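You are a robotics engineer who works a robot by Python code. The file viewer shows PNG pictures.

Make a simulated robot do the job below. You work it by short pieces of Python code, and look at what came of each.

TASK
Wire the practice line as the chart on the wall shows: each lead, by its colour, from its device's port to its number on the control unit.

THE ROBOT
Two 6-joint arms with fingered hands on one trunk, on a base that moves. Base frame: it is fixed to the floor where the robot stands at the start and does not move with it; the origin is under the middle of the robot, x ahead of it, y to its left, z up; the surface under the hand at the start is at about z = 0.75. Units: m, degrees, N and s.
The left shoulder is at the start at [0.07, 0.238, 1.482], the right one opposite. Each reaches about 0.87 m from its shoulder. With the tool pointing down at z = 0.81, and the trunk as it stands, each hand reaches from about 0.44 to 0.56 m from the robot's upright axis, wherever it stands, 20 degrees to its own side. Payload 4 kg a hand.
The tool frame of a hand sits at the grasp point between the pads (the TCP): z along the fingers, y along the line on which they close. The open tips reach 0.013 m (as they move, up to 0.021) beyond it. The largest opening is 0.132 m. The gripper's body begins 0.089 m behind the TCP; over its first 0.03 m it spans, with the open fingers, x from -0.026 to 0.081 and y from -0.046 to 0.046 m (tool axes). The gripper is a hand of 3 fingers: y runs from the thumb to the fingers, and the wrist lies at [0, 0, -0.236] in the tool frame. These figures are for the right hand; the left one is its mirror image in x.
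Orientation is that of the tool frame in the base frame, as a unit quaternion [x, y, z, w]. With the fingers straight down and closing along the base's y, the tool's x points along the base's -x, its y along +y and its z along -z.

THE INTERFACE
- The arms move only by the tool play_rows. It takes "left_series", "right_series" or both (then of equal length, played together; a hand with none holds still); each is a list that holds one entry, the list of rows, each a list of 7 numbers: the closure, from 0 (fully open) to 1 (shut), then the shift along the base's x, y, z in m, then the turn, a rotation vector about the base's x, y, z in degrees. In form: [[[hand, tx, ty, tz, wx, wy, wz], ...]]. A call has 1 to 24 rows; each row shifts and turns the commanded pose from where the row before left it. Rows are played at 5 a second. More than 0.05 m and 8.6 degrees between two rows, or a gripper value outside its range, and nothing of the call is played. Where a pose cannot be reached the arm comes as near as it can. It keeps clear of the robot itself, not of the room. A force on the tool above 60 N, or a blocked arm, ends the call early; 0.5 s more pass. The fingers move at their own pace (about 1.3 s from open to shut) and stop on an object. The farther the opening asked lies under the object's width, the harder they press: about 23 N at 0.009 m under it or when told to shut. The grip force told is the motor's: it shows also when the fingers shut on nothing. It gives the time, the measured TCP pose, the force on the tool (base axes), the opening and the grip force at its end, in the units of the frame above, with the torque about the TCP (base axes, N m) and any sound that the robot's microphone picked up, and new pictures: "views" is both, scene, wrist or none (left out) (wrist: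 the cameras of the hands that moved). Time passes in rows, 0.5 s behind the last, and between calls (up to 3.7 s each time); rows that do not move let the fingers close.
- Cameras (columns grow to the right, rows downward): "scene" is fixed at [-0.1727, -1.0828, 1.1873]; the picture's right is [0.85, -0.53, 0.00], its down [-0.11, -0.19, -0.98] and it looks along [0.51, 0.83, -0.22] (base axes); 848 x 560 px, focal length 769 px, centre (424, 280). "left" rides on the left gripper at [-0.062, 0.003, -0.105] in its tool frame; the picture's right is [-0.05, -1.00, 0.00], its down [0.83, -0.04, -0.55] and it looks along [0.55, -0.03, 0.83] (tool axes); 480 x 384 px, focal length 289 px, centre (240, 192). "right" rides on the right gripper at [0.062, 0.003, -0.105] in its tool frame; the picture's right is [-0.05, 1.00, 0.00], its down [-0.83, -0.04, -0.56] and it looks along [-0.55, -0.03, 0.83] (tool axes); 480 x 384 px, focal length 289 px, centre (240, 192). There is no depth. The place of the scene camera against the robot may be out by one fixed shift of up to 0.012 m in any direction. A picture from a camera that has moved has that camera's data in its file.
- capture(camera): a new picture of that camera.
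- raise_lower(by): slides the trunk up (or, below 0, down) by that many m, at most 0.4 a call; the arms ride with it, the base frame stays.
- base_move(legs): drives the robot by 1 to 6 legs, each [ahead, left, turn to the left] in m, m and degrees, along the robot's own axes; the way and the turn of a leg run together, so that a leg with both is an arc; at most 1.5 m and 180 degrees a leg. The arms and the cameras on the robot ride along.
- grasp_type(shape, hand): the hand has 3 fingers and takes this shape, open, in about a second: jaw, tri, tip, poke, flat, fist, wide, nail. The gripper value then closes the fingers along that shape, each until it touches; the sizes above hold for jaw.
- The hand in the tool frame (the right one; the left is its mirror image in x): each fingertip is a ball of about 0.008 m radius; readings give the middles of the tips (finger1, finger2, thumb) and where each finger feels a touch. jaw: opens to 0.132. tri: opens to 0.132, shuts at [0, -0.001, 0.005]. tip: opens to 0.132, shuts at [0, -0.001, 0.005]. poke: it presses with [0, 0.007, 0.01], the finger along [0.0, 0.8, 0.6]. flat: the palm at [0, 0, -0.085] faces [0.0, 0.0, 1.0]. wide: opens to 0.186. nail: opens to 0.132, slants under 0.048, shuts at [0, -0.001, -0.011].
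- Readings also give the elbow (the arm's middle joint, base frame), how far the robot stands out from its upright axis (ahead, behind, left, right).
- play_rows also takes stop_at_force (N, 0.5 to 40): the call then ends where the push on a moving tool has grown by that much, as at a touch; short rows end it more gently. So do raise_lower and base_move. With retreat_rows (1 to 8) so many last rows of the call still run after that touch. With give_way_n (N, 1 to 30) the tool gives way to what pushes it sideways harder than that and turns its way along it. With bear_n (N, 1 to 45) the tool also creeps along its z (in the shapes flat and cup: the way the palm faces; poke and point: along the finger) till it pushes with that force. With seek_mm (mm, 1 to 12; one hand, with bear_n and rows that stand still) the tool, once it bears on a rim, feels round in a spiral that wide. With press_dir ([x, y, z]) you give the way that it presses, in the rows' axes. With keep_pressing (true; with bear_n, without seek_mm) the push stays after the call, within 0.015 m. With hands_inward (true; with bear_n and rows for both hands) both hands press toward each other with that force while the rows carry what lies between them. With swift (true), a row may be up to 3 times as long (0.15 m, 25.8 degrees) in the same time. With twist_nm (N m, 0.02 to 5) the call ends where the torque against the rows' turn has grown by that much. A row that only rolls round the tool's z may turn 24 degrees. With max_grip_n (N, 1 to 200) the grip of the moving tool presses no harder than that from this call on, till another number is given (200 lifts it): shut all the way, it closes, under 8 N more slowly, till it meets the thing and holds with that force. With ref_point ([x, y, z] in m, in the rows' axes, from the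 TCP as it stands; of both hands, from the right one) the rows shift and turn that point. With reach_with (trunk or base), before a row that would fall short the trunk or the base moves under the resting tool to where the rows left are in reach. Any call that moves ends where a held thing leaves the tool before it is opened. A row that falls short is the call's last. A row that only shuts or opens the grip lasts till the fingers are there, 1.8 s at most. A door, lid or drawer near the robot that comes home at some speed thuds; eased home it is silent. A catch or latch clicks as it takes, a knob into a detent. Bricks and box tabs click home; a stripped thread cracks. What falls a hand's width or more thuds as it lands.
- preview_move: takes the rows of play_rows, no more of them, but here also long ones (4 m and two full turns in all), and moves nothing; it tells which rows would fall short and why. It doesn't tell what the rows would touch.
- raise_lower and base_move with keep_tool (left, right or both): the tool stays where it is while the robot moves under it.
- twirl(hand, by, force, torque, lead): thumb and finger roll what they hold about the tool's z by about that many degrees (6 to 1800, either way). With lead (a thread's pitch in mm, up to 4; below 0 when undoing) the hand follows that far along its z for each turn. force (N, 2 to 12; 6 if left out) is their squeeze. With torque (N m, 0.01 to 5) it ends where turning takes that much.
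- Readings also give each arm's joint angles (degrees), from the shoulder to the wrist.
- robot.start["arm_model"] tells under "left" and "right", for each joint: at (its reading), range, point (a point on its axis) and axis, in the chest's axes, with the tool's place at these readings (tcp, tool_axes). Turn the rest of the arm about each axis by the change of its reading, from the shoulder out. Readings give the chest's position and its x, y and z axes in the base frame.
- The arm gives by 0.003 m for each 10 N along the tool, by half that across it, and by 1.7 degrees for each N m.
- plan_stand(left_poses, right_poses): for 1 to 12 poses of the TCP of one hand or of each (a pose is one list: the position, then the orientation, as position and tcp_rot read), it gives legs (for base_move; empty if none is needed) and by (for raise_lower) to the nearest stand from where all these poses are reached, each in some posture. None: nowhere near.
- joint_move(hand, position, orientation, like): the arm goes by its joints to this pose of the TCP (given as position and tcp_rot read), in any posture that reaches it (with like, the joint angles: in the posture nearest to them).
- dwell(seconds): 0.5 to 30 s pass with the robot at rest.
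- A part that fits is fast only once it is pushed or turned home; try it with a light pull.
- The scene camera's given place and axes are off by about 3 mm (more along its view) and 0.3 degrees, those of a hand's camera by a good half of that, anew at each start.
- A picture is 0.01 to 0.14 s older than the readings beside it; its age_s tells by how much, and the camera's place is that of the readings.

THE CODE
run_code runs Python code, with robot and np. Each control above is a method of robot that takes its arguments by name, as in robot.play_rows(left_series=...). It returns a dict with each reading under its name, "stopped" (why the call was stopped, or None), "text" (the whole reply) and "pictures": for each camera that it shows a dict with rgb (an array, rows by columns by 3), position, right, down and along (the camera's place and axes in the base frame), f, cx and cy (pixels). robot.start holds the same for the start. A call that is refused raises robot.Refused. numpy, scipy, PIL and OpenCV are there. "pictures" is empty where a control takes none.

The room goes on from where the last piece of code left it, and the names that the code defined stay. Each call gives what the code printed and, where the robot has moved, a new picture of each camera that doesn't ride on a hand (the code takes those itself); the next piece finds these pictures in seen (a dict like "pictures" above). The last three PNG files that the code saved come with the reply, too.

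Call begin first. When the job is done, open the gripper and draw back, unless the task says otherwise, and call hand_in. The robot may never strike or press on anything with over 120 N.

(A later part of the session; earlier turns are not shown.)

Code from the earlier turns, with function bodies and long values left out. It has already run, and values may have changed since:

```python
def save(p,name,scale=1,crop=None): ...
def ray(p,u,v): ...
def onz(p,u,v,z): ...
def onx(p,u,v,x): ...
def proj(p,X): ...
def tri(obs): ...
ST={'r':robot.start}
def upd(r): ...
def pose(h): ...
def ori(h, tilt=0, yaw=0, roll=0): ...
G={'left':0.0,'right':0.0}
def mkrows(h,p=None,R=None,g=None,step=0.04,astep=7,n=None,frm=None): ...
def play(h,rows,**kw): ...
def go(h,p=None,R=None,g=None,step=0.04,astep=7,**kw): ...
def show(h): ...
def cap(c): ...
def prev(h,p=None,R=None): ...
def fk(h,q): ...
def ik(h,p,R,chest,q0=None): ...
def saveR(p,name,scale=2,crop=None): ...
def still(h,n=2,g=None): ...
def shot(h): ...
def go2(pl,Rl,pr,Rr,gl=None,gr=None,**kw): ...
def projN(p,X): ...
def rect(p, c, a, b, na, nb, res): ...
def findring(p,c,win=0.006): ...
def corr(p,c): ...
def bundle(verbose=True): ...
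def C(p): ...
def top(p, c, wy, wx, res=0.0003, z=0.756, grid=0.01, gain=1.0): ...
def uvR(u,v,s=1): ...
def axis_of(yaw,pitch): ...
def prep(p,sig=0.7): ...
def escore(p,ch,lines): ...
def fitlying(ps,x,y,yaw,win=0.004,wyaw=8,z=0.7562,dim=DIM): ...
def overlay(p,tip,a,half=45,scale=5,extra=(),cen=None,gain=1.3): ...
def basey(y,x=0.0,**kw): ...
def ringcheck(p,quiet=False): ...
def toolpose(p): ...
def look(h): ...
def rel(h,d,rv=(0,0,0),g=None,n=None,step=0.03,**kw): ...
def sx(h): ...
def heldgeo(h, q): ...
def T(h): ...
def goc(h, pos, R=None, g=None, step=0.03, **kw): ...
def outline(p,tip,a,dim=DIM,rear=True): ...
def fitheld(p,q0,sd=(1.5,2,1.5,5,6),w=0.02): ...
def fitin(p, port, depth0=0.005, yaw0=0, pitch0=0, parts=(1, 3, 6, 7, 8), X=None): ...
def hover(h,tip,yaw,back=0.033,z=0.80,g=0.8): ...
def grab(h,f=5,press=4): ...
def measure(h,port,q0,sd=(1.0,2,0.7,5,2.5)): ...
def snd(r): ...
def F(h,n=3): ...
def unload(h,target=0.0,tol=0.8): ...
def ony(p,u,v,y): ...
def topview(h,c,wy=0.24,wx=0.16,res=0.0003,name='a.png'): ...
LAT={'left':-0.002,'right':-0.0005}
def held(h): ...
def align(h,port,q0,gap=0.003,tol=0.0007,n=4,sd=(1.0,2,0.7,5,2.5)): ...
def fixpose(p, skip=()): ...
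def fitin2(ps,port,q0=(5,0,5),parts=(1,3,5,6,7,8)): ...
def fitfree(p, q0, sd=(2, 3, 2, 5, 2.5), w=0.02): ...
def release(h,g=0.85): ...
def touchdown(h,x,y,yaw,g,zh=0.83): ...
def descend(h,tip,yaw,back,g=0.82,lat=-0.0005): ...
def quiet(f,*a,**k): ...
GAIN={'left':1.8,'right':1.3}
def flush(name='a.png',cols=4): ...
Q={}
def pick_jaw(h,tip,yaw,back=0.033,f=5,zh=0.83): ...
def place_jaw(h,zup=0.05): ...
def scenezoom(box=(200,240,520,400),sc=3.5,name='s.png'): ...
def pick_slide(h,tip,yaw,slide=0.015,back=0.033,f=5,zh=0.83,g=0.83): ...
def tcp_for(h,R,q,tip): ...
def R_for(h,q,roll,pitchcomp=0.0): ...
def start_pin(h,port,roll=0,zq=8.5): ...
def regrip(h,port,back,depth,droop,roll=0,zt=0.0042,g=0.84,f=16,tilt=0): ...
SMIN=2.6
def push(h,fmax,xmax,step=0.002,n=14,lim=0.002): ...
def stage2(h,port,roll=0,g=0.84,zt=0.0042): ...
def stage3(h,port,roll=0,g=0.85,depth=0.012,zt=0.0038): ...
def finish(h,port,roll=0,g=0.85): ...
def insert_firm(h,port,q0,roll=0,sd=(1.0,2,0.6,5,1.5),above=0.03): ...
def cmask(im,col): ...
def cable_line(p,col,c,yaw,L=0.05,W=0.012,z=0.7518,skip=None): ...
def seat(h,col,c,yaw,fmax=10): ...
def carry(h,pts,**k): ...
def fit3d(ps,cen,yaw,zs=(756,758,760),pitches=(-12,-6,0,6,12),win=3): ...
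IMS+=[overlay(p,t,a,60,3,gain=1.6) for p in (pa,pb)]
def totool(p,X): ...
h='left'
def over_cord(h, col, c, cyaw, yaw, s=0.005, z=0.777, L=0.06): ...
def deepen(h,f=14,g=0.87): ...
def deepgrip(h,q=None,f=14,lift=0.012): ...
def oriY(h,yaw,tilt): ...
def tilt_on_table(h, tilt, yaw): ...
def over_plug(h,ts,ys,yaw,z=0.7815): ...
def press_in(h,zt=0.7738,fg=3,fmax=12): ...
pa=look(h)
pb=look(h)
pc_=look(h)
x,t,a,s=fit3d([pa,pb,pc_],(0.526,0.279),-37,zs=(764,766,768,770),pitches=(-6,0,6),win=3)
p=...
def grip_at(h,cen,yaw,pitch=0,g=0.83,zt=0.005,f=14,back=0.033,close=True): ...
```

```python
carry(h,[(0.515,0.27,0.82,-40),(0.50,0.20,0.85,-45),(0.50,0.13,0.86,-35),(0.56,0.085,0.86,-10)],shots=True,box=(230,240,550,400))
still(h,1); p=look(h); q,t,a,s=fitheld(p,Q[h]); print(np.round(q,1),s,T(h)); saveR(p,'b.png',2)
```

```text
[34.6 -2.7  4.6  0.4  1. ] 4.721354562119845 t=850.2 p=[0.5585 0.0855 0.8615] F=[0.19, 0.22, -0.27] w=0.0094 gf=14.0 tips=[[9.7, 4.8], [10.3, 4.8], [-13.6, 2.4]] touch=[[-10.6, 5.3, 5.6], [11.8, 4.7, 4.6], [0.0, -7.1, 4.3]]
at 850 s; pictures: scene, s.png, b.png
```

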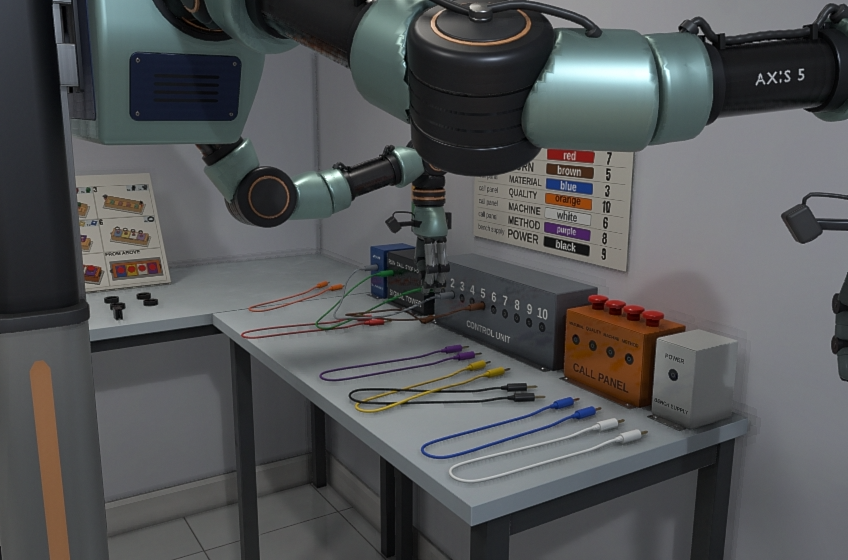

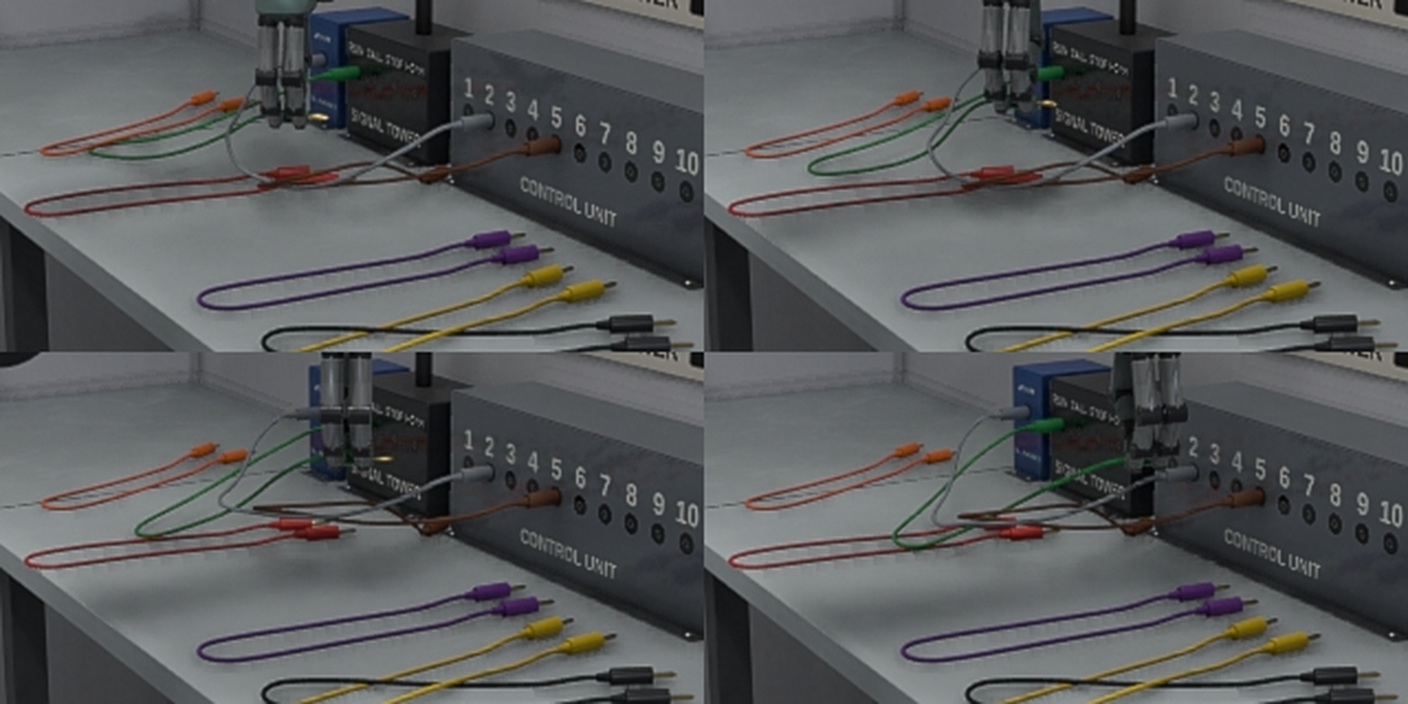

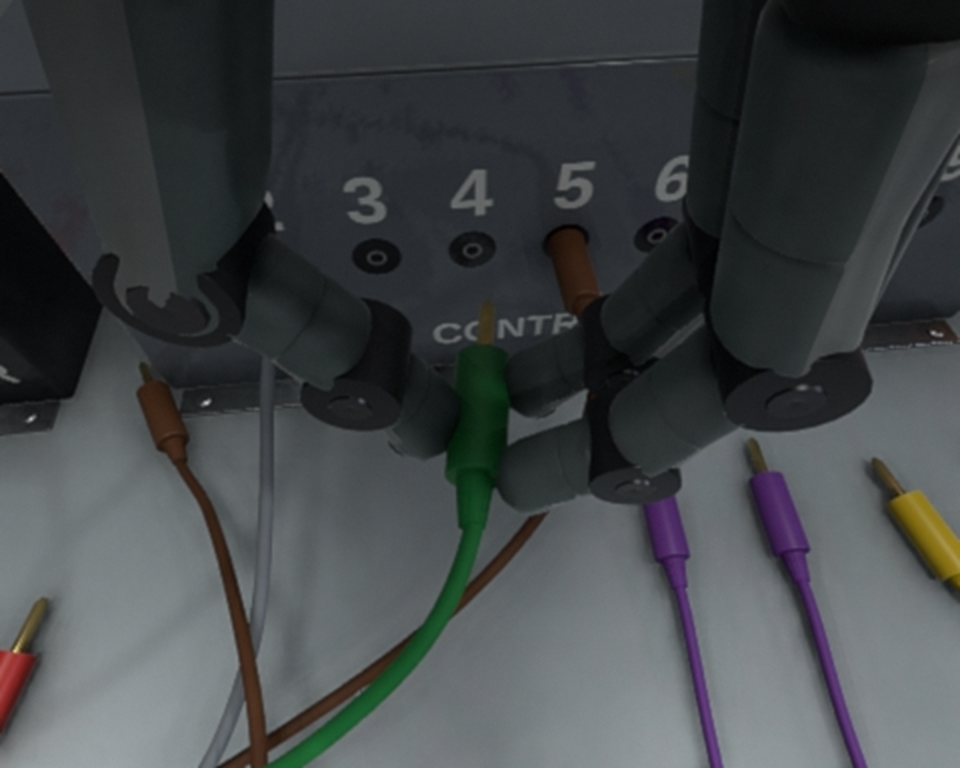

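```python
Q[h]=q; q0=q.copy()
sn,dep=insert_firm(h,'4',q0,roll=-12); print(T(h)); flush()
```

```text
align [34.6 -2.7  4.6  0.2  1. ] d [8.5 0.7 0.5] ax [-0.2  0.1] 4.68 0.95
  align [34.6 -2.7  4.7  0.4  1. ] d [ 2.9  0.5 -0.2] ax [-0.3  0.1] 4.66 0.81
   push [ 0.17 -0.27 -0.02] 0.6177 14.4 
   push [-0.38  0.34 -0.17] 0.6193 14.1 
   push [-3.07  0.18  0.1 ] 0.622 13.7 
   push [-3.87  0.43 -0.01] 0.6216 14.4 
   push [-3.1   0.03  0.4 ] 0.625 14.2 
   push [-3.15 -0.19 -0.03] 0.6258 13.7 
   push [-4.6   0.17  0.76] 0.6274 13.7 
   push [-6.48 -0.07  0.83] 0.6282 14.7 
   push [-9.08 -0.29 -0.24] 0.6287 14.4 
  depth 15.0
t=865.1 p=[0.6287 0.0783 0.8257] F=[-9.08, -0.29, -0.24] w=0.0087 gf=14.4 tips=[[11.1, 4.9], [9.9, 4.8], [-12.9, 3.1]] touch=[[-11.6, 4.9, 5.6], [11.3, 5.3, 5.3], [0.2, -6.8, 4.5]]
at 865 s; pictures: scene, a.png
```

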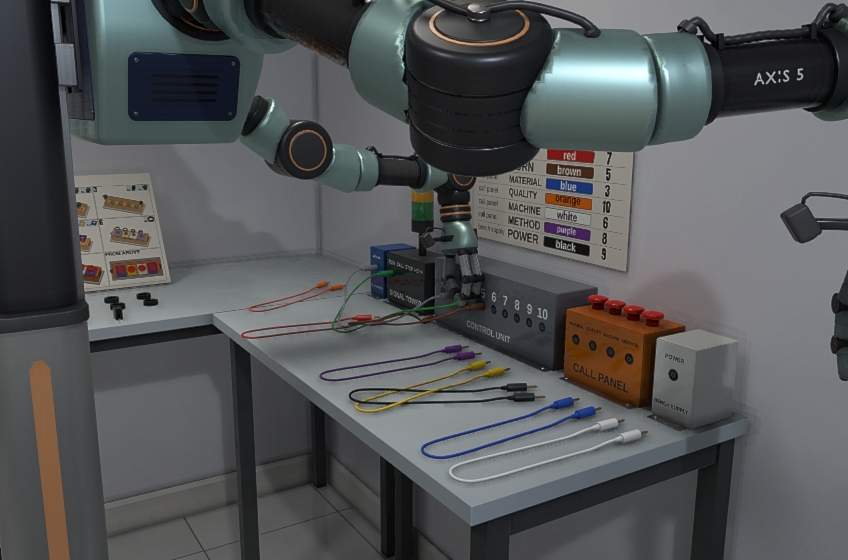

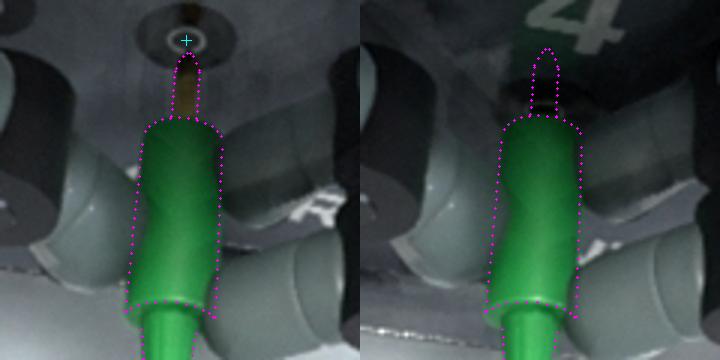

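```python
unload(h,0,1.0)
sn=stage3(h,'4',roll=-12,g=0.86,depth=0.0128)
if sn: finish(h,'4',roll=-12,g=0.86)
flush()
```

```text
regrip [40.1 -2.5  3.1  0.7  0.3] 4.83 tcp [0.6232 0.0787 0.8238] e [-0.3 -0.5  0. ]
   t=873.6 p=[0.6218 0.0773 0.8245] F=[-0.13, -0.44, 0.05] w=0.0077 gf=20.3 tips=[[7.8, 4.7], [10.1, 5.1], [-13.1, 3.4]] touch=[[-9.3, 3.1, 4.5], [12.3, 5.0, 4.7], [-0.4, -7.1, 4.0]]
   push [-3.49 -0.62  0.02] 0.622 19.7 
   push [-7.95 -0.31  0.29] 0.6229 19.7 
   push [-10.25  -0.56   0.61] 0.6233 20.0 
   push [-10.49  -0.09   0.29] 0.626 19.8 ['heard: snap']
  SNAP, seated [-11.95   0.06   0.98] [0.6285 0.0773 0.8239]
  final depth/yaw/pitch [20.8 -1.   5.5] 4.67
at 890 s; pictures: scene, a.png
```

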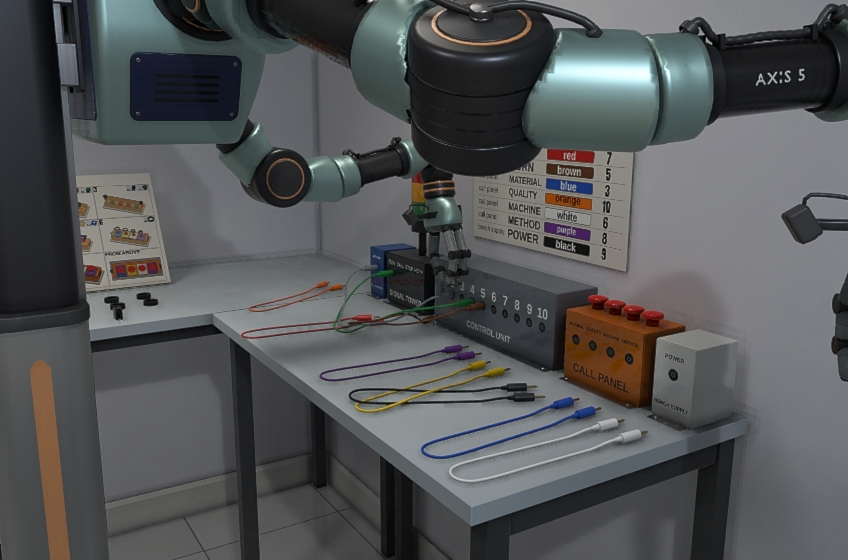

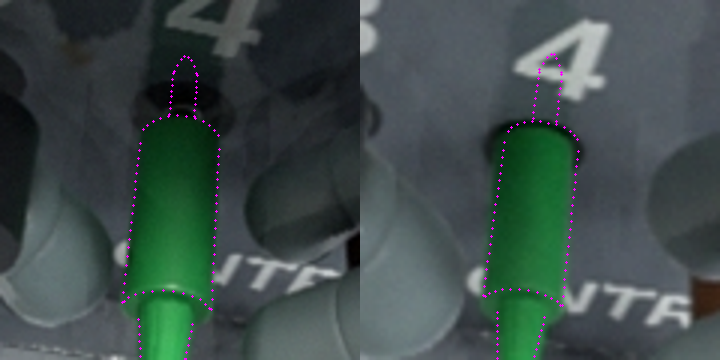

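```python
goc(h,[0.57,0.10,0.875],ori(h,0,0),g=0.5)
goc(h,[0.55,0.25,0.875],ori(h,0,0),g=0.3); still(h,1)
p1=topview(h,(0.56,0.25),0.30,0.20,0.0003); saveR(p1,'b.png',2)
goc(h,[0.44,0.27,0.875],ori(h,0,0),g=0.0); still(h,2)
p2=look(h); saveR(p2,'c.png',2)
```

```text
at 895 s; pictures: scene, a.png, b.png, c.png
```

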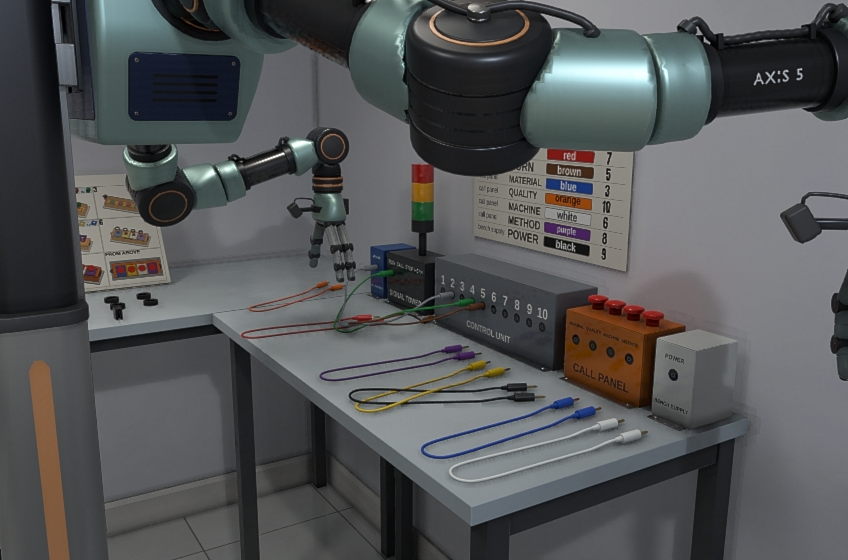

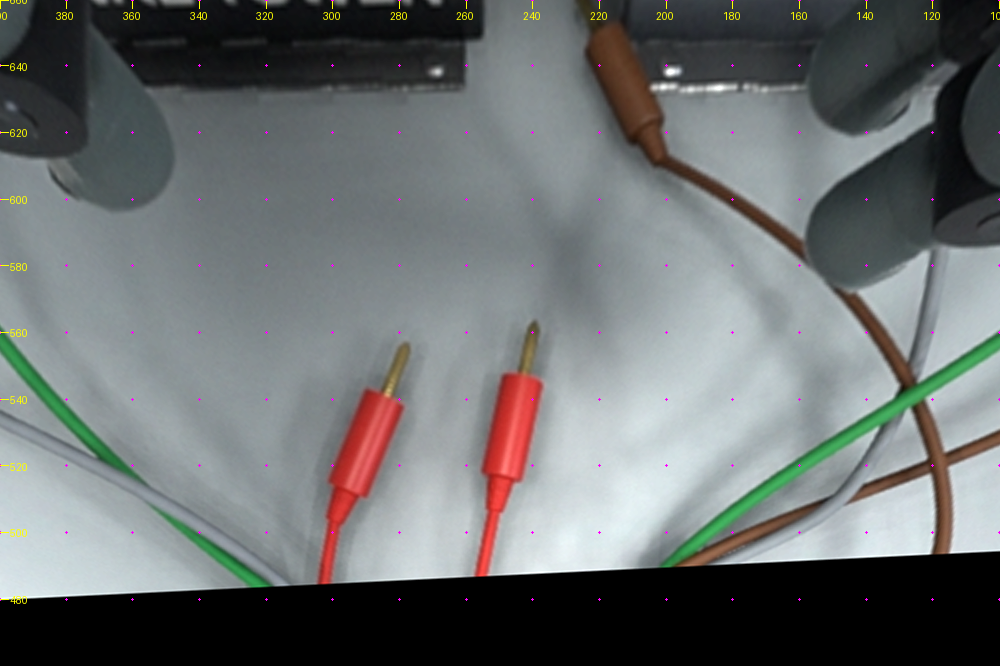

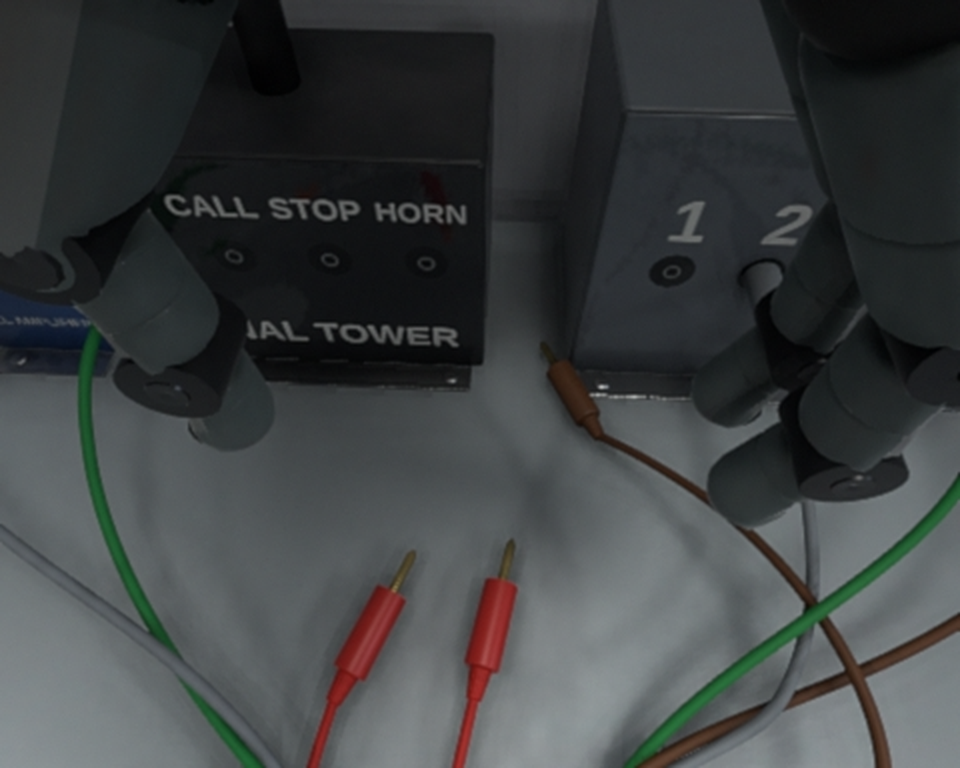

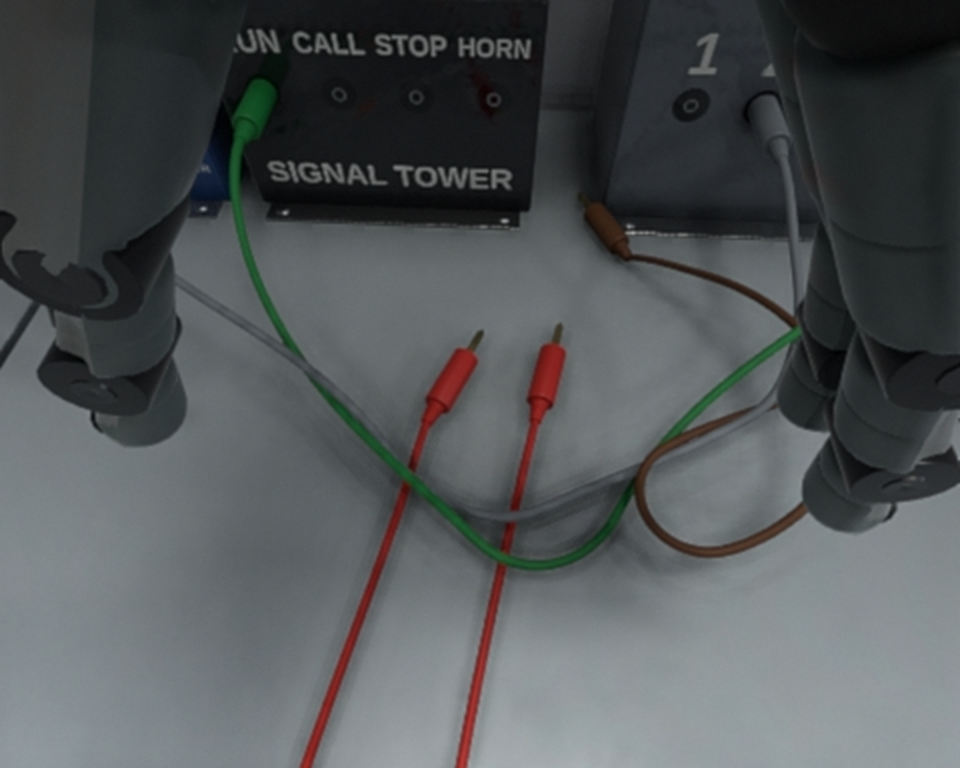

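```python
def stack(h,ts,ys,yaw,g=0.86):
    cs=np.array(ts)-axis_of(ys,0)*0.033; R=ori(h,0,yaw)
    t0,a0=heldgeo(h,Q[h]); P=cs-R.apply(t0-a0*0.033); P[2]=0.7825
    p=look(h); rel(h,[0,0,0.784-p['tcp'][2]],n=2); goc(h,P,R,step=0.008); still(h,1)
    for i in range(2):
        p=look(h); e=P-p['tcp']
        if np.hypot(e[0],e[1])<0.001: break
        rel(h,e,n=1); still(h,1)
    p=look(h); print('  over',np.round((P-p['tcp'])*1000,1),held(h),ST['r'][h+'_gripper_width'])
    q,t,a,s=fitheld(p,Q[h]); IMS.append(overlay(p,t,a,75,2.4,gain=GAIN[h]))
    quiet(rel,h,[0,0,0.7765-p['tcp'][2]],n=4,stop_at_force=1.0)
    play(h,[[g,0,0,0,0,0,0]]*2)
    cs[2]=0.7688
    return cs
def settle_grip(h,cen,yaw,tilt=0,zt=0.005,back=0.033,f=14,close=True):
    # fingers are already round the plug: centre on it and close
    p=look(h); z=(np.array(cen)-p['tcp'])@p['R'].apply([0,0,1])
    q,t,a,s=fitfree(p,[back*1000,LAT[h]*1000,z*1000,0,0],sd=(3,3,0.7,6,3)); print('  lying',np.round(q,1),round(s,2))
    if s<3.3: IMS.append(overlay(p,t,a,75,2.4,gain=GAIN[h])); raise RuntimeError('plug not seen')
    c=t-a*0.033; c[2]=cen[2]; yw=np.degrees(np.arctan2(a[1],a[0])); R=ori(h,tilt,yw)
    goc(h,c-R.apply([sx(h)*(back-0.033),LAT[h],zt]),R,step=0.003); still(h,1)
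    for i in range(3):
        p=look(h); z=(c-p['tcp'])@p['R'].apply([0,0,1])
        q,t,a,s=fitfree(p,[back*1000,LAT[h]*1000,z*1000,0,-tilt],sd=(3,3,1.0,6,3))
        e=np.array([sx(h)*(q[0]/1000-back),q[1]/1000-LAT[h],z-zt]); print('  settle',np.round(q,1),round(s,2),np.round(e*1000,1))
        if abs(e[0])<0.0015 and abs(e[1])<0.001 and abs(e[2])<0.0008 or i==2 or s<3.3: break
        rel(h,p['R'].apply(e),n=1); still(h,1)
    IMS.append(overlay(p,t,a,75,2.4,gain=GAIN[h]))
    if s<3.3 or abs(q[2]-z*1000)>2.5: raise RuntimeError('plug not where expected')
    return deepgrip(h,q,f=f) if close else q
tA,yA,s=fitlying([p1,p2],0.556,0.278,-22); print(tA,yA,s)
tB,yB,s=fitlying([p1,p2],0.564,0.239,-12); print(tB,yB,s)
goc(h,[0.52,0.275,0.875],ori(h,0,yB),g=0.6); goc(h,[0.525,0.275,0.825],ori(h,0,yB),g=0.3); still(h,2)
p=look(h); tB,yB,s=fitlying([p],*tB[:2],yB); print(tB,yB,s); IMS.append(overlay(p,tB,axis_of(yB,0),75,2.4,gain=GAIN[h]))
play(h,[[0.78,0,0,0,0,0,0]]*3)
tip,yaw=pick_jaw(h,tA,yA,f=4,zh=0.81)
if held(h):
    cs=stack(h,tB,yB,yB-4)
    q=settle_grip(h,cs,yB-4,tilt=4)
flush()
```

```text
[0.5572 0.2777 0.7562] -22.241671658507208 6.150356292724609
[0.5636 0.2393 0.7562] -12.208012692160045 6.284226417541504
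[0.5645 0.2385 0.7562] -12.031464051077098 6.00413703918457
hover fit [0.5583 0.2761 0.7562] -22.3 5.77
fit [0.559  0.2776 0.7562] -22.2 5.44 corr [0.2 2.2]
held True [32.1 -2.7  8.5 -0.4  1.5] 5.31 t=910.0 p=[0.5275 0.2871 0.7734] F=[-0.11, -0.14, 0.43] w=0.008 gf=4.1 tips=[[12.5, 6.2], [11.7, 4.6], [-14.3, 3.4]] touch=[[-11.7, 4.2, 7.5], [11.3, 5.4, 6.4], [-0.1, -6.6, 6.0]]
STOPPED stopped in row 2 (left hand): the held thing left the tool; the commanded pose is now the measured one
  over [-0.3  0.8 -0.9] False 0.0002
  lying [27.  -4.7  8.2 -4.   0.3] 4.72
  settle [ 30.4  -1.3   8.4  -0.2 -10.2] 5.2 [-2.6  0.7  1.1]
  settle [ 32.   -1.8   6.6  -0.2 -10.2] 5.2 [-1.   0.2 -0.8]
  settle [33.3 -2.3  8.2 -0.3 -9.9] 5.29 [ 0.3 -0.3  1.1]
   t=923.2 p=[0.5244 0.2447 0.775 ] F=[0.24, 0.01, 0.52] w=0.0002 gf=4.6 tips=[[4.1, 4.4], [2.2, 4.9], [-3.9, 3.4]] touch=None
  deep False [30.5 -4.2  6.3 -6.8 -7. ] 3.67 t=924.9 p=[0.5235 0.2447 0.7865] F=[-0.11, -0.09, 0.24] w=0.0002 gf=14.1 tips=[[2.6, 4.1], [2.6, 3.9], [-2.3, 2.3]] touch=None
at 925 s; pictures: scene, a.png
```

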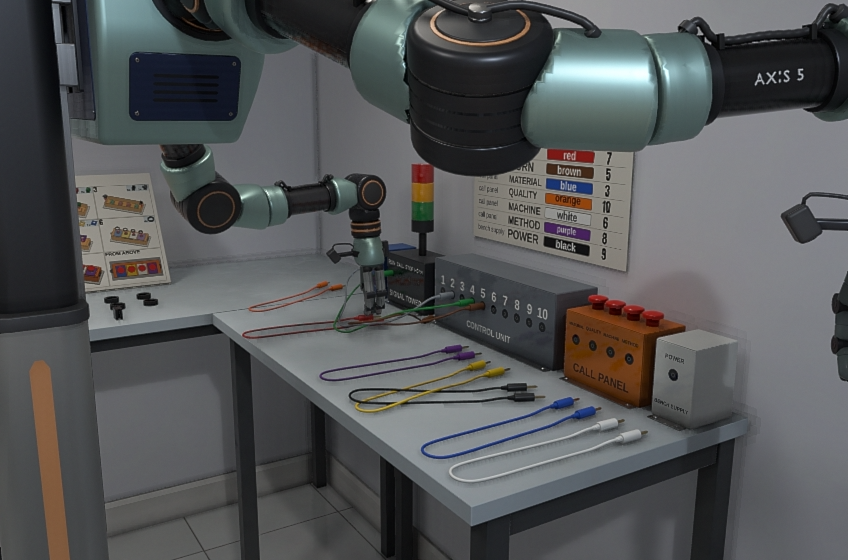

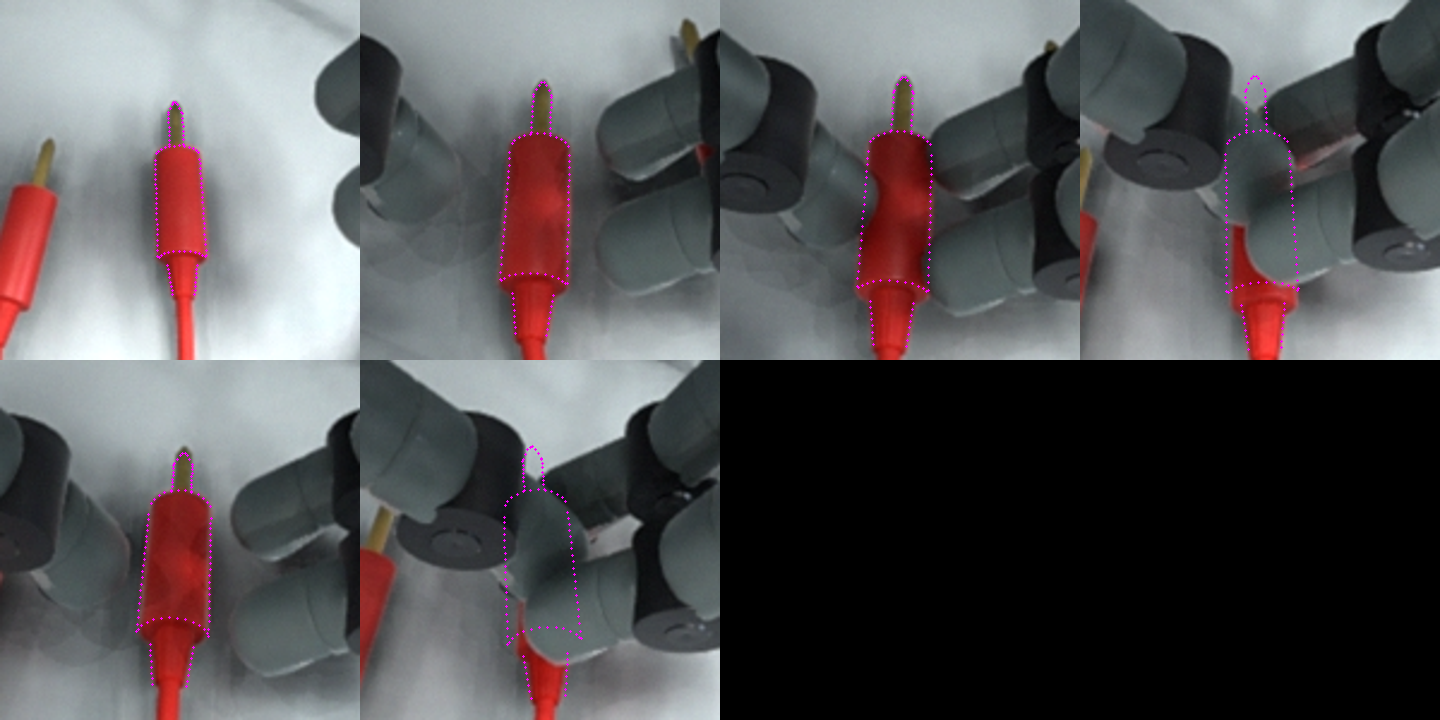

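```python
rel(h,[0,0,0.035],g=0.6,n=3); goc(h,[0.55,0.275,0.83],ori(h,0,0),g=0.4); still(h,2)
p=topview(h,(0.555,0.275),0.16,0.13,0.0002,'a.png')
goc(h,[0.598,0.29,0.80],ori(h,0,0),g=0.91); still(h,3)
for roll in (0,-2.5,-5,-7.5):
    goc(h,[0.598,0.29,0.768],ori(h,0,0,roll),step=0.01); quiet(rel,h,[0,0,-0.008],n=8,stop_at_force=2.0)
    r=play(h,[[G[h],0,0,0,0,0,0]]*4,bear_n=4); p=look(h)
    tips=np.array(r[h+'_fingertips']); W=p['R'].apply(tips)+p['tcp']
    print(roll,np.round(p['tcp'],4),np.round((W[:,2]-0.75)*1000,1),r[h+'_mean force'],r[h+'_touch'],r[h+'_torque'])
    rel(h,[0,0,0.006],n=1)
rel(h,[0,0,0.03],n=2)
```

```text
0 [0.5981 0.2919 0.7625] [7.3 8.  8.2] [-0.49, -0.77, 3.01] [[-0.0135, 0.0126, 0.0132], [0.0107, 0.012, 0.0136], [-0.0019, -0.0166, 0.0136]] [-0.06, -0.01, -0.04]
-2.5 [0.6002 0.2898 0.7643] [ 9.8 10.2 10.6] [-0.89, 0.55, 3.17] [None, None, [0.0024, -0.0167, 0.0137]] [0.04, 0.03, 0.05]
-5 [0.5999 0.2886 0.7661] [12.2 12.9 11. ] [0.01, 0.4, 1.56] [None, None, [-0.0012, -0.0168, 0.0157]] [0.02, -0.02, -0.02]
-7.5 [0.5964 0.2892 0.766 ] [12.4 13.1  9.8] [0.44, -0.2, 2.29] [None, None, [-0.002, -0.0164, 0.0138]] [0.08, -0.02, 0.0]
at 950 s; pictures: scene, a.png
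```

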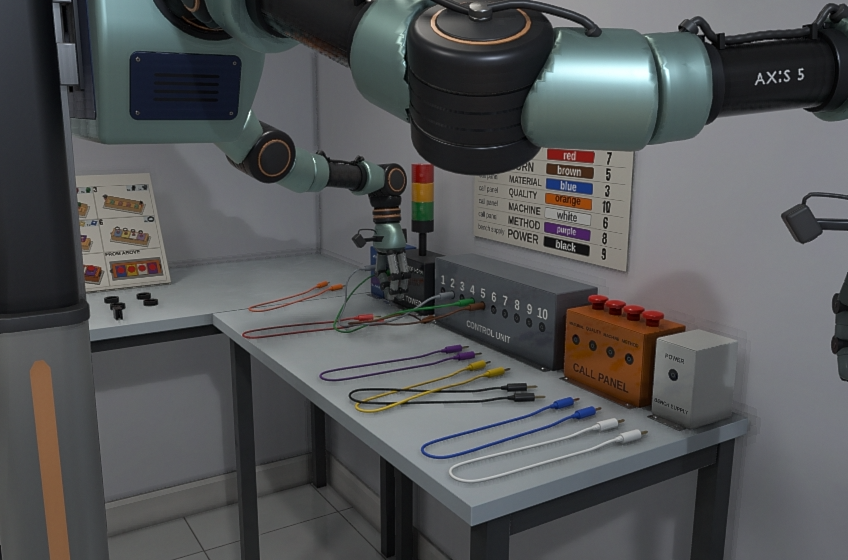

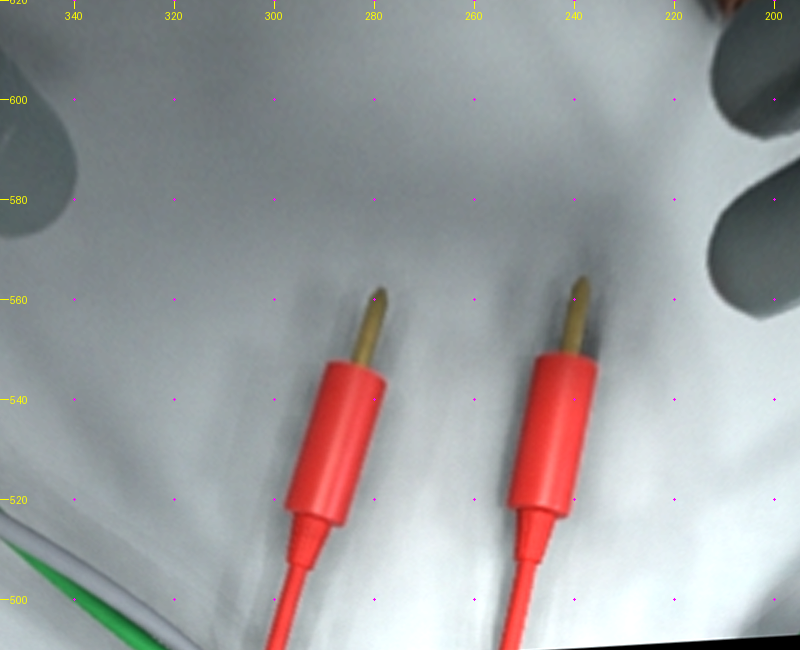

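```python
def tz(h):
    tc=ST['r'].get(h+'_touch'); 
    return [None if x is None else round(x[2]*1000,1) for x in tc] if tc else None
def avgtouch(h,n=3):
    Z=[];W=[]
    for i in range(n):
        still(h,1); z=tz(h); W.append(ST['r'][h+'_gripper_width'])
        if z and None not in z: Z.append(z)
    return (np.round(np.mean(Z,0),1) if Z else None),round(np.mean(W)*1000,1)
def grab2(h,f=5,p1=3,p2=7,g=0.885):
    play(h,[[g,0,0,0,0,0,0]]*2)
    play(h,[[g,0,0,0,0,0,0]]*3,bear_n=p1); z1=look(h)['tcp'][2]
    play(h,[[1.0,0,0,0,0,0,0]]*3,max_grip_n=f); z2=look(h)['tcp'][2]; t2=tz(h)
    if p2: play(h,[[1.0,0,0,0,0,0,0]]*4,bear_n=p2)
    print('  grab2',round(z1,4),round(z2,4),round(look(h)['tcp'][2],4),t2,tz(h),ST['r'][h+'_gripper_width'])
goc(h,[0.54,0.285,0.81],ori(h,0,-15),g=0.78); still(h,2)
p,tip,yaw=hover(h,(0.562,0.2785,0.756),-15,z=0.80,g=0.78)
tip,yaw=descend(h,tip,yaw,0.033,lat=LAT[h])
grab2(h)
rel(h,[0,0,0.008],n=3); print(avgtouch(h)); p=look(h); q,t,a,s=fitheld(p,[33,-2,8,-1,0],sd=(1.5,2,1.5,5,2.5)); print(np.round(q,1),p['tcp']); Q[h]=q
IMS.append(overlay(p,t,a,75,2.4,gain=GAIN[h])); print(avgtouch(h)); flush()
```

```text
hover fit [0.5632 0.2794 0.7562] -16.7 5.8
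fit [0.5613 0.2793 0.7562] -16.8 5.53 corr [2.2 2.5]
STOPPED stopped in row 2 (left hand): the held thing left the tool; the commanded pose is now the measured one
  grab2 0.7642 0.764 0.7633 [7.3, 9.9, 8.6] [6.5, 10.0, 8.8] 0.0089
(array([7.3, 8.1, 7. ]), np.float64(8.5))
[31.3 -1.8  7.8 -0.4  1.2] [0.5311 0.286  0.7682]
(array([7. , 8. , 6.9]), np.float64(8.5))
at 964 s; pictures: scene, a.png
```

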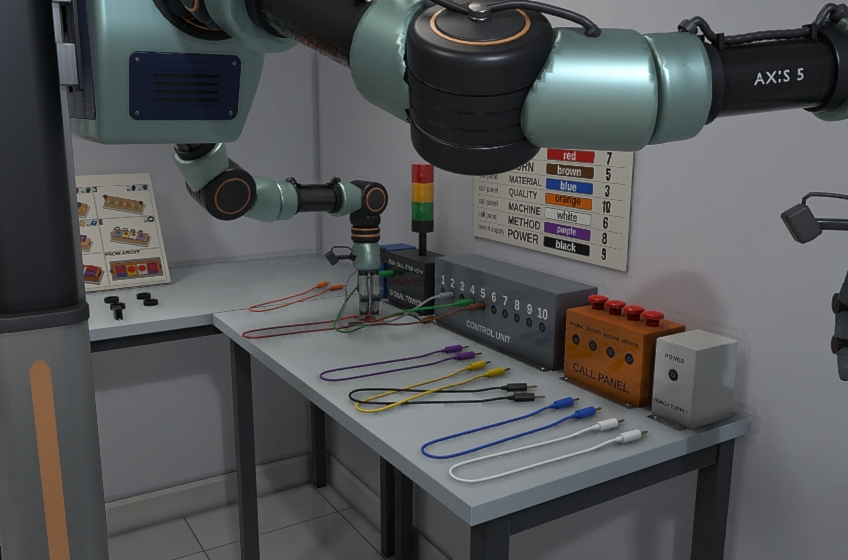

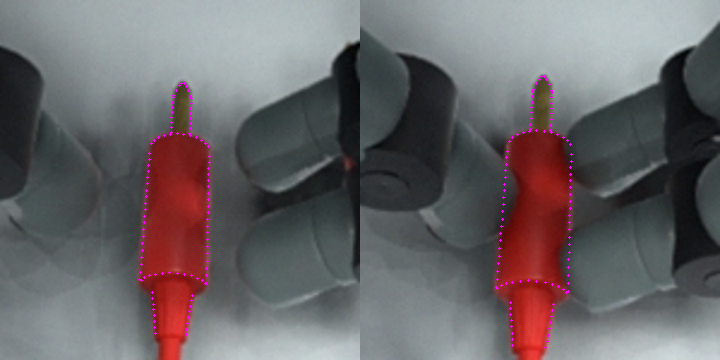

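```python
def stack(h,ts,ys,yaw,g=0.86):
    cs=np.array(ts)-axis_of(ys,0)*0.033; R=ori(h,0,yaw)
    t0,a0=heldgeo(h,Q[h]); P=cs-R.apply(t0-a0*0.033); P[2]=0.7815
    p=look(h); rel(h,[0,0,0.782-p['tcp'][2]],step=0.004); print('  up',tz(h),ST['r'][h+'_gripper_width'])
    if not held(h): raise RuntimeError('plug lost on the lift')
    goc(h,P,R,step=0.007); still(h,1)
    if not held(h): raise RuntimeError('plug lost on the way')
    for i in range(2):
        p=look(h); e=P-p['tcp']
        if np.hypot(e[0],e[1])<0.001: break
        rel(h,e,n=1); still(h,1)
    p=look(h); print('  over',np.round((P-p['tcp'])*1000,1),held(h),tz(h),ST['r'][h+'_gripper_width'])
    q,t,a,s=fitheld(p,Q[h]); IMS.append(overlay(p,t,a,75,2.4,gain=GAIN[h]))
    if not held(h): raise RuntimeError('plug lost over the support')
    quiet(rel,h,[0,0,0.7765-p['tcp'][2]],n=4,stop_at_force=1.0)
    play(h,[[g,0,0,0,0,0,0]]*2)
    cs[2]=0.7688
    return cs
tB=np.array([0.5645,0.2383,0.7562]); yB=-11.5
try:
    cs=stack(h,tB,yB,yB-3)
    q=settle_grip(h,cs,yB-3,tilt=4)
finally: flush()
```

```text
up [6.8, 7.6, 7.6] 0.0085
  over [ 0.3 -0.1 -0.1] True [6.4, 7.2, 6.6] 0.0085
  lying [32.1 -5.   8.7  2.1  5. ] 4.83
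  settle [30.9 -4.4  3.3  0.3 -2. ] 4.98 [-2.1 -2.4 -0.8]
  settle [32.7 -4.8  5.6 -1.3 -2.4] 4.93 [-0.3 -2.8  0.5]
  settle [30.5 -5.1  3.8 -1.2 -3.8] 4.23 [-2.5 -3.1 -2. ]
   t=976.5 p=[0.5322 0.252  0.7749] F=[-0.06, -0.24, 2.52] w=0.0058 gf=4.9 tips=[[12.3, 4.1], [10.0, 5.1], [-6.5, 2.9]] touch=[[-11.8, 10.8, 13.4], [7.0, 8.0, 14.0], [1.9, -7.9, 13.3]]
  deep False [26.8 -2.1  5.4 -6.7  2.9] 3.74 t=978.3 p=[0.5311 0.2536 0.7856] F=[-0.02, 0.1, 0.46] w=0.0001 gf=14.6 tips=[[5.4, 2.9], [3.3, 4.5], [-1.9, 2.5]] touch=None
at 978 s; pictures: scene, a.png
```

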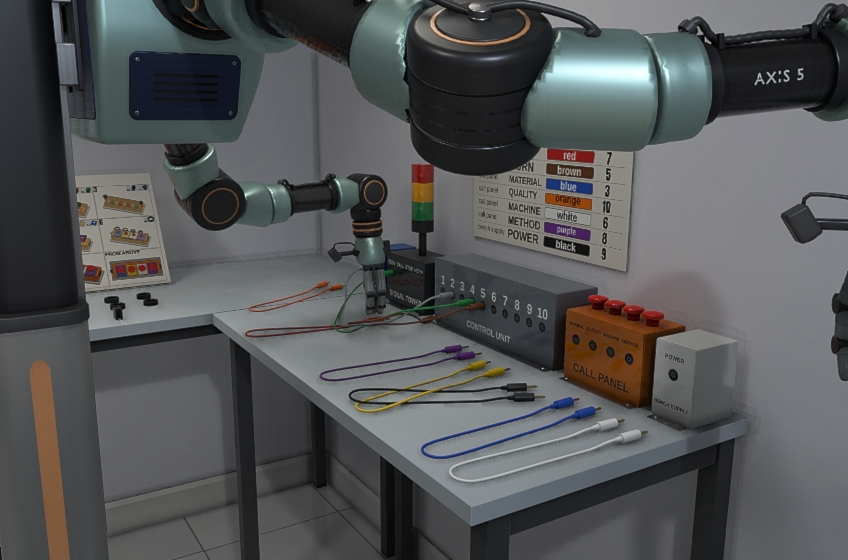

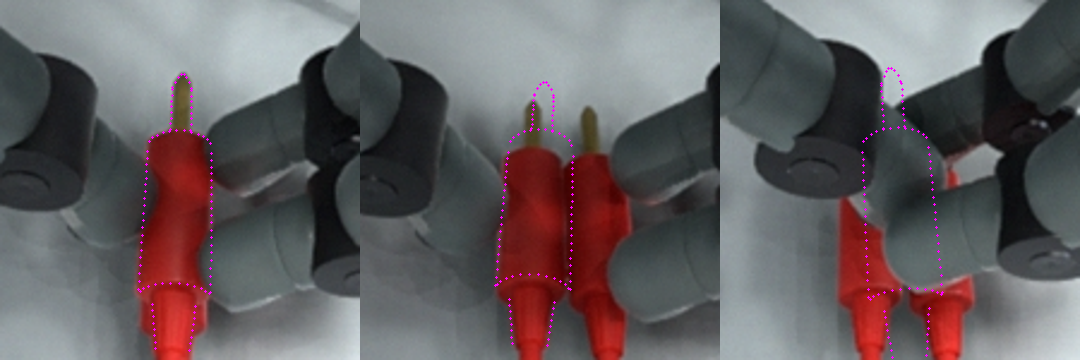

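```python
rel(h,[0,0,0.035],g=0.6,n=3); goc(h,[0.52,0.25,0.825],ori(h,0,0),g=0.3); still(h,2)
p1=topview(h,(0.525,0.25),0.16,0.15,0.0002,'a.png'); saveR(p1,'b.png',2)
```

```text
at 981 s; pictures: scene, a.png, b.png
```

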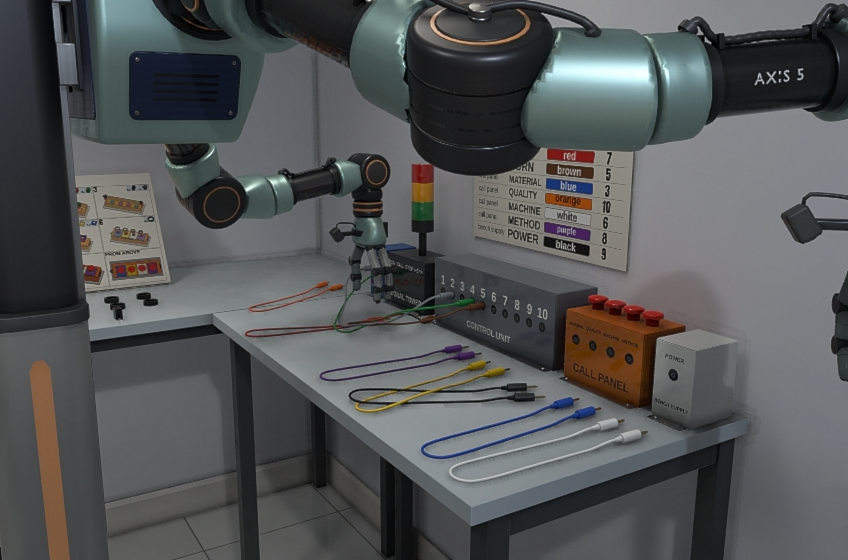

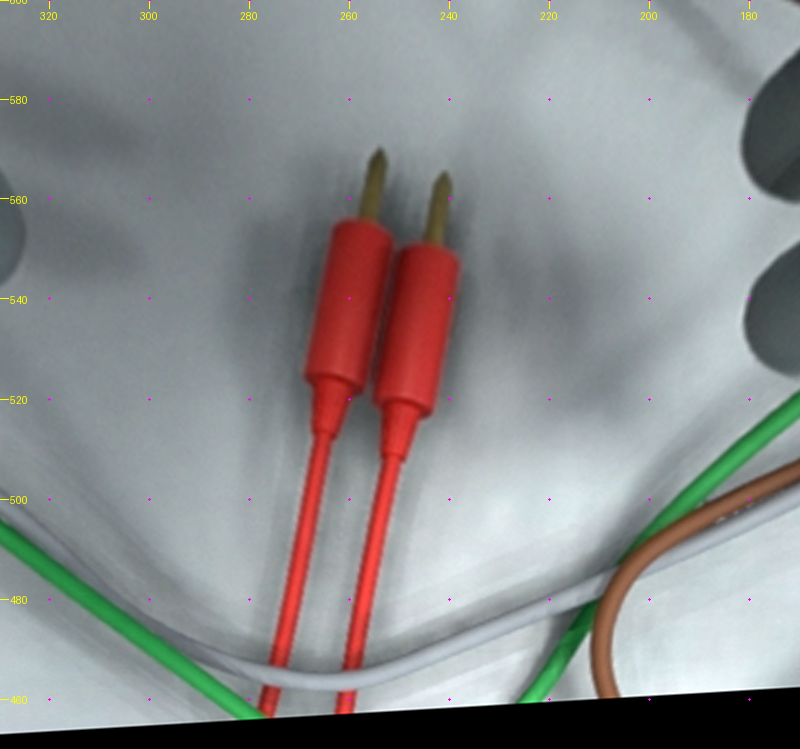

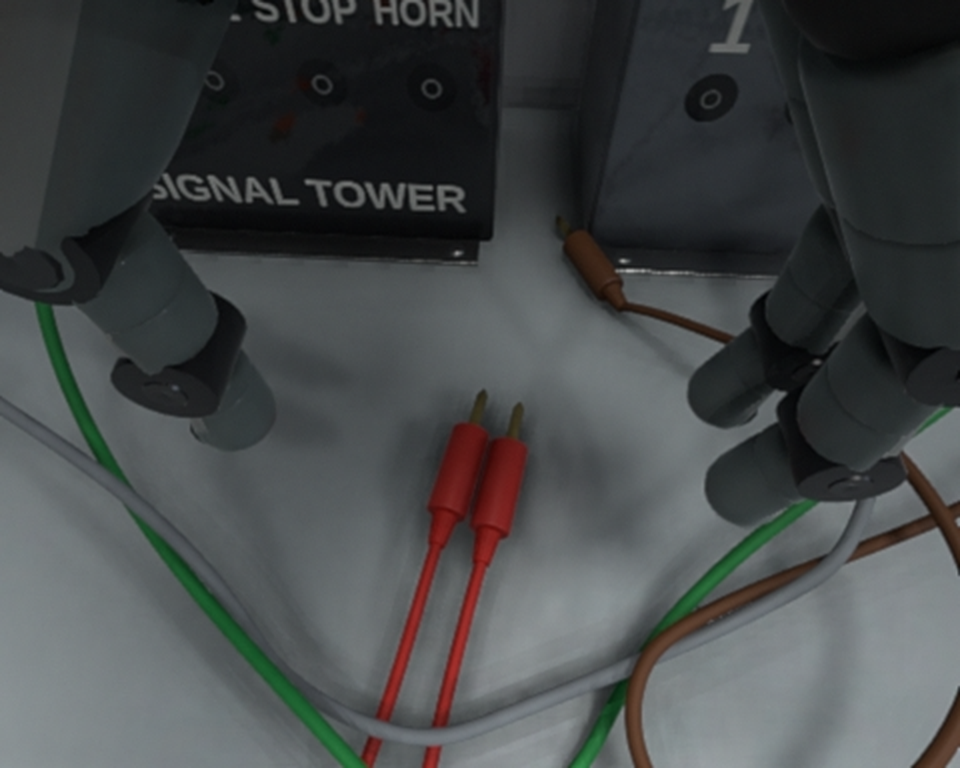

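```python
yw=-11; a=axis_of(yw,0); b=axis_of(yw+90,0)
play(h,[[0.8,0,0,0,0,0,0]]*4); ty=np.mean([np.array(still(h,1)[h+'_fingertips'])[:2,1].mean() for i in range(2)]); print(ty)
c=np.array([0.4925,0.2615,0])+b*(ty+0.001)
goc(h,[c[0],c[1],0.80],ori(h,0,yw)); still(h,1); goc(h,[c[0],c[1],0.775],ori(h,0,yw),step=0.008,stop_at_force=2); still(h,1); goc(h,[c[0],c[1],0.772],n=1); still(h,1)
p=look(h); print(p['tcp']-c); IMS.append(p['rgb'][::-1,::-1][100:300,140:340])
quiet(rel,h,[0,0,-0.008],n=8,stop_at_force=2.0); p=look(h); print(p['tcp'],T(h)); IMS.append(p['rgb'][::-1,::-1][100:300,140:340])
if p['tcp'][2]<0.7672:
    rel(h,[0,0,0.7652-p['tcp'][2]],n=1)
    r=rel(h,b*0.012+a*0.004,step=0.003,stop_at_force=4); p=look(h); IMS.append(p['rgb'][::-1,::-1][100:300,140:340])
    if not r['stopped']: r=rel(h,b*0.010+a*0.036,step=0.004,stop_at_force=4); p=look(h); IMS.append(p['rgb'][::-1,::-1][100:300,140:340])
    print(T(h))
IMS[:]=[np.clip(i*1.7,0,255).astype(np.uint8) for i in IMS]; flush()
```

```text
0.02105
[-0.0008  0.      0.7716]
[0.497  0.2845 0.766 ] t=989.5 p=[0.4963 0.2852 0.766 ] F=[-0.8, -0.5, 1.3] w=0.0249 gf=0.0 tips=[[21.5, 5.7], [21.0, 6.2], [-22.3, 4.2]] touch=None
t=994.7 p=[0.5388 0.2968 0.7667] F=[-1.3, -0.5, 1.6] w=0.0256 gf=0.0 tips=[[22.2, 6.8], [22.8, 4.7], [-22.3, 4.2]] touch=None
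at 995 s; pictures: scene, a.png
```

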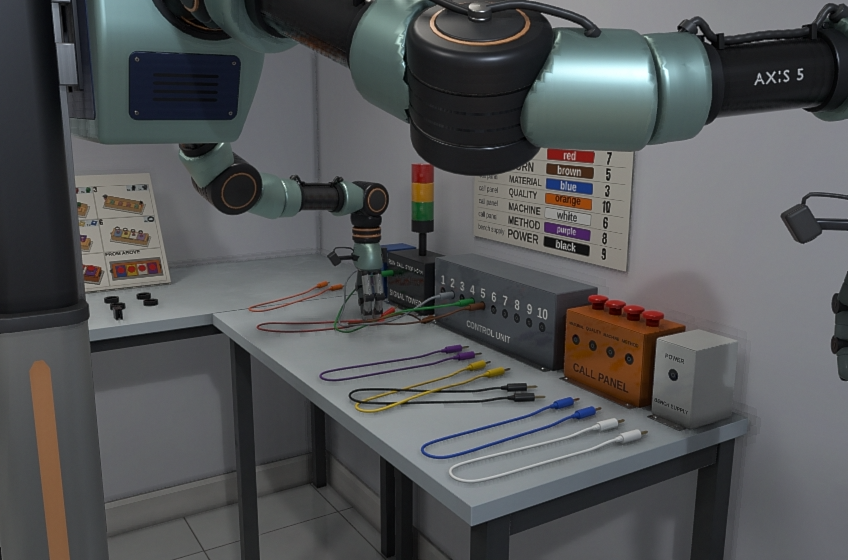

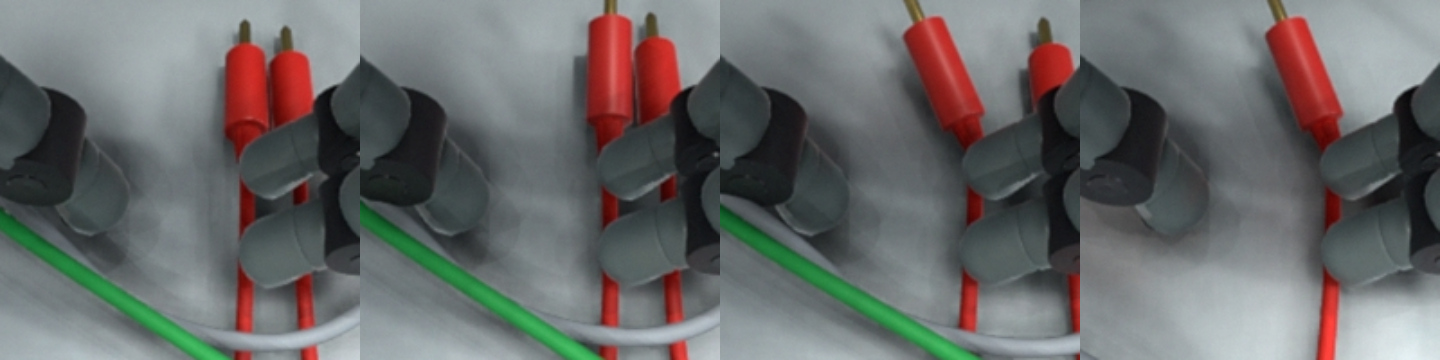

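```python
rel(h,[0,0,0.04],n=4); goc(h,[0.545,0.275,0.83],ori(h,0,0),g=0.3); still(h,2)
p1=topview(h,(0.565,0.265),0.18,0.15,0.0002,'a.png'); saveR(p1,'b.png',2)
```

```text
at 1000 s; pictures: scene, a.png, b.png
```

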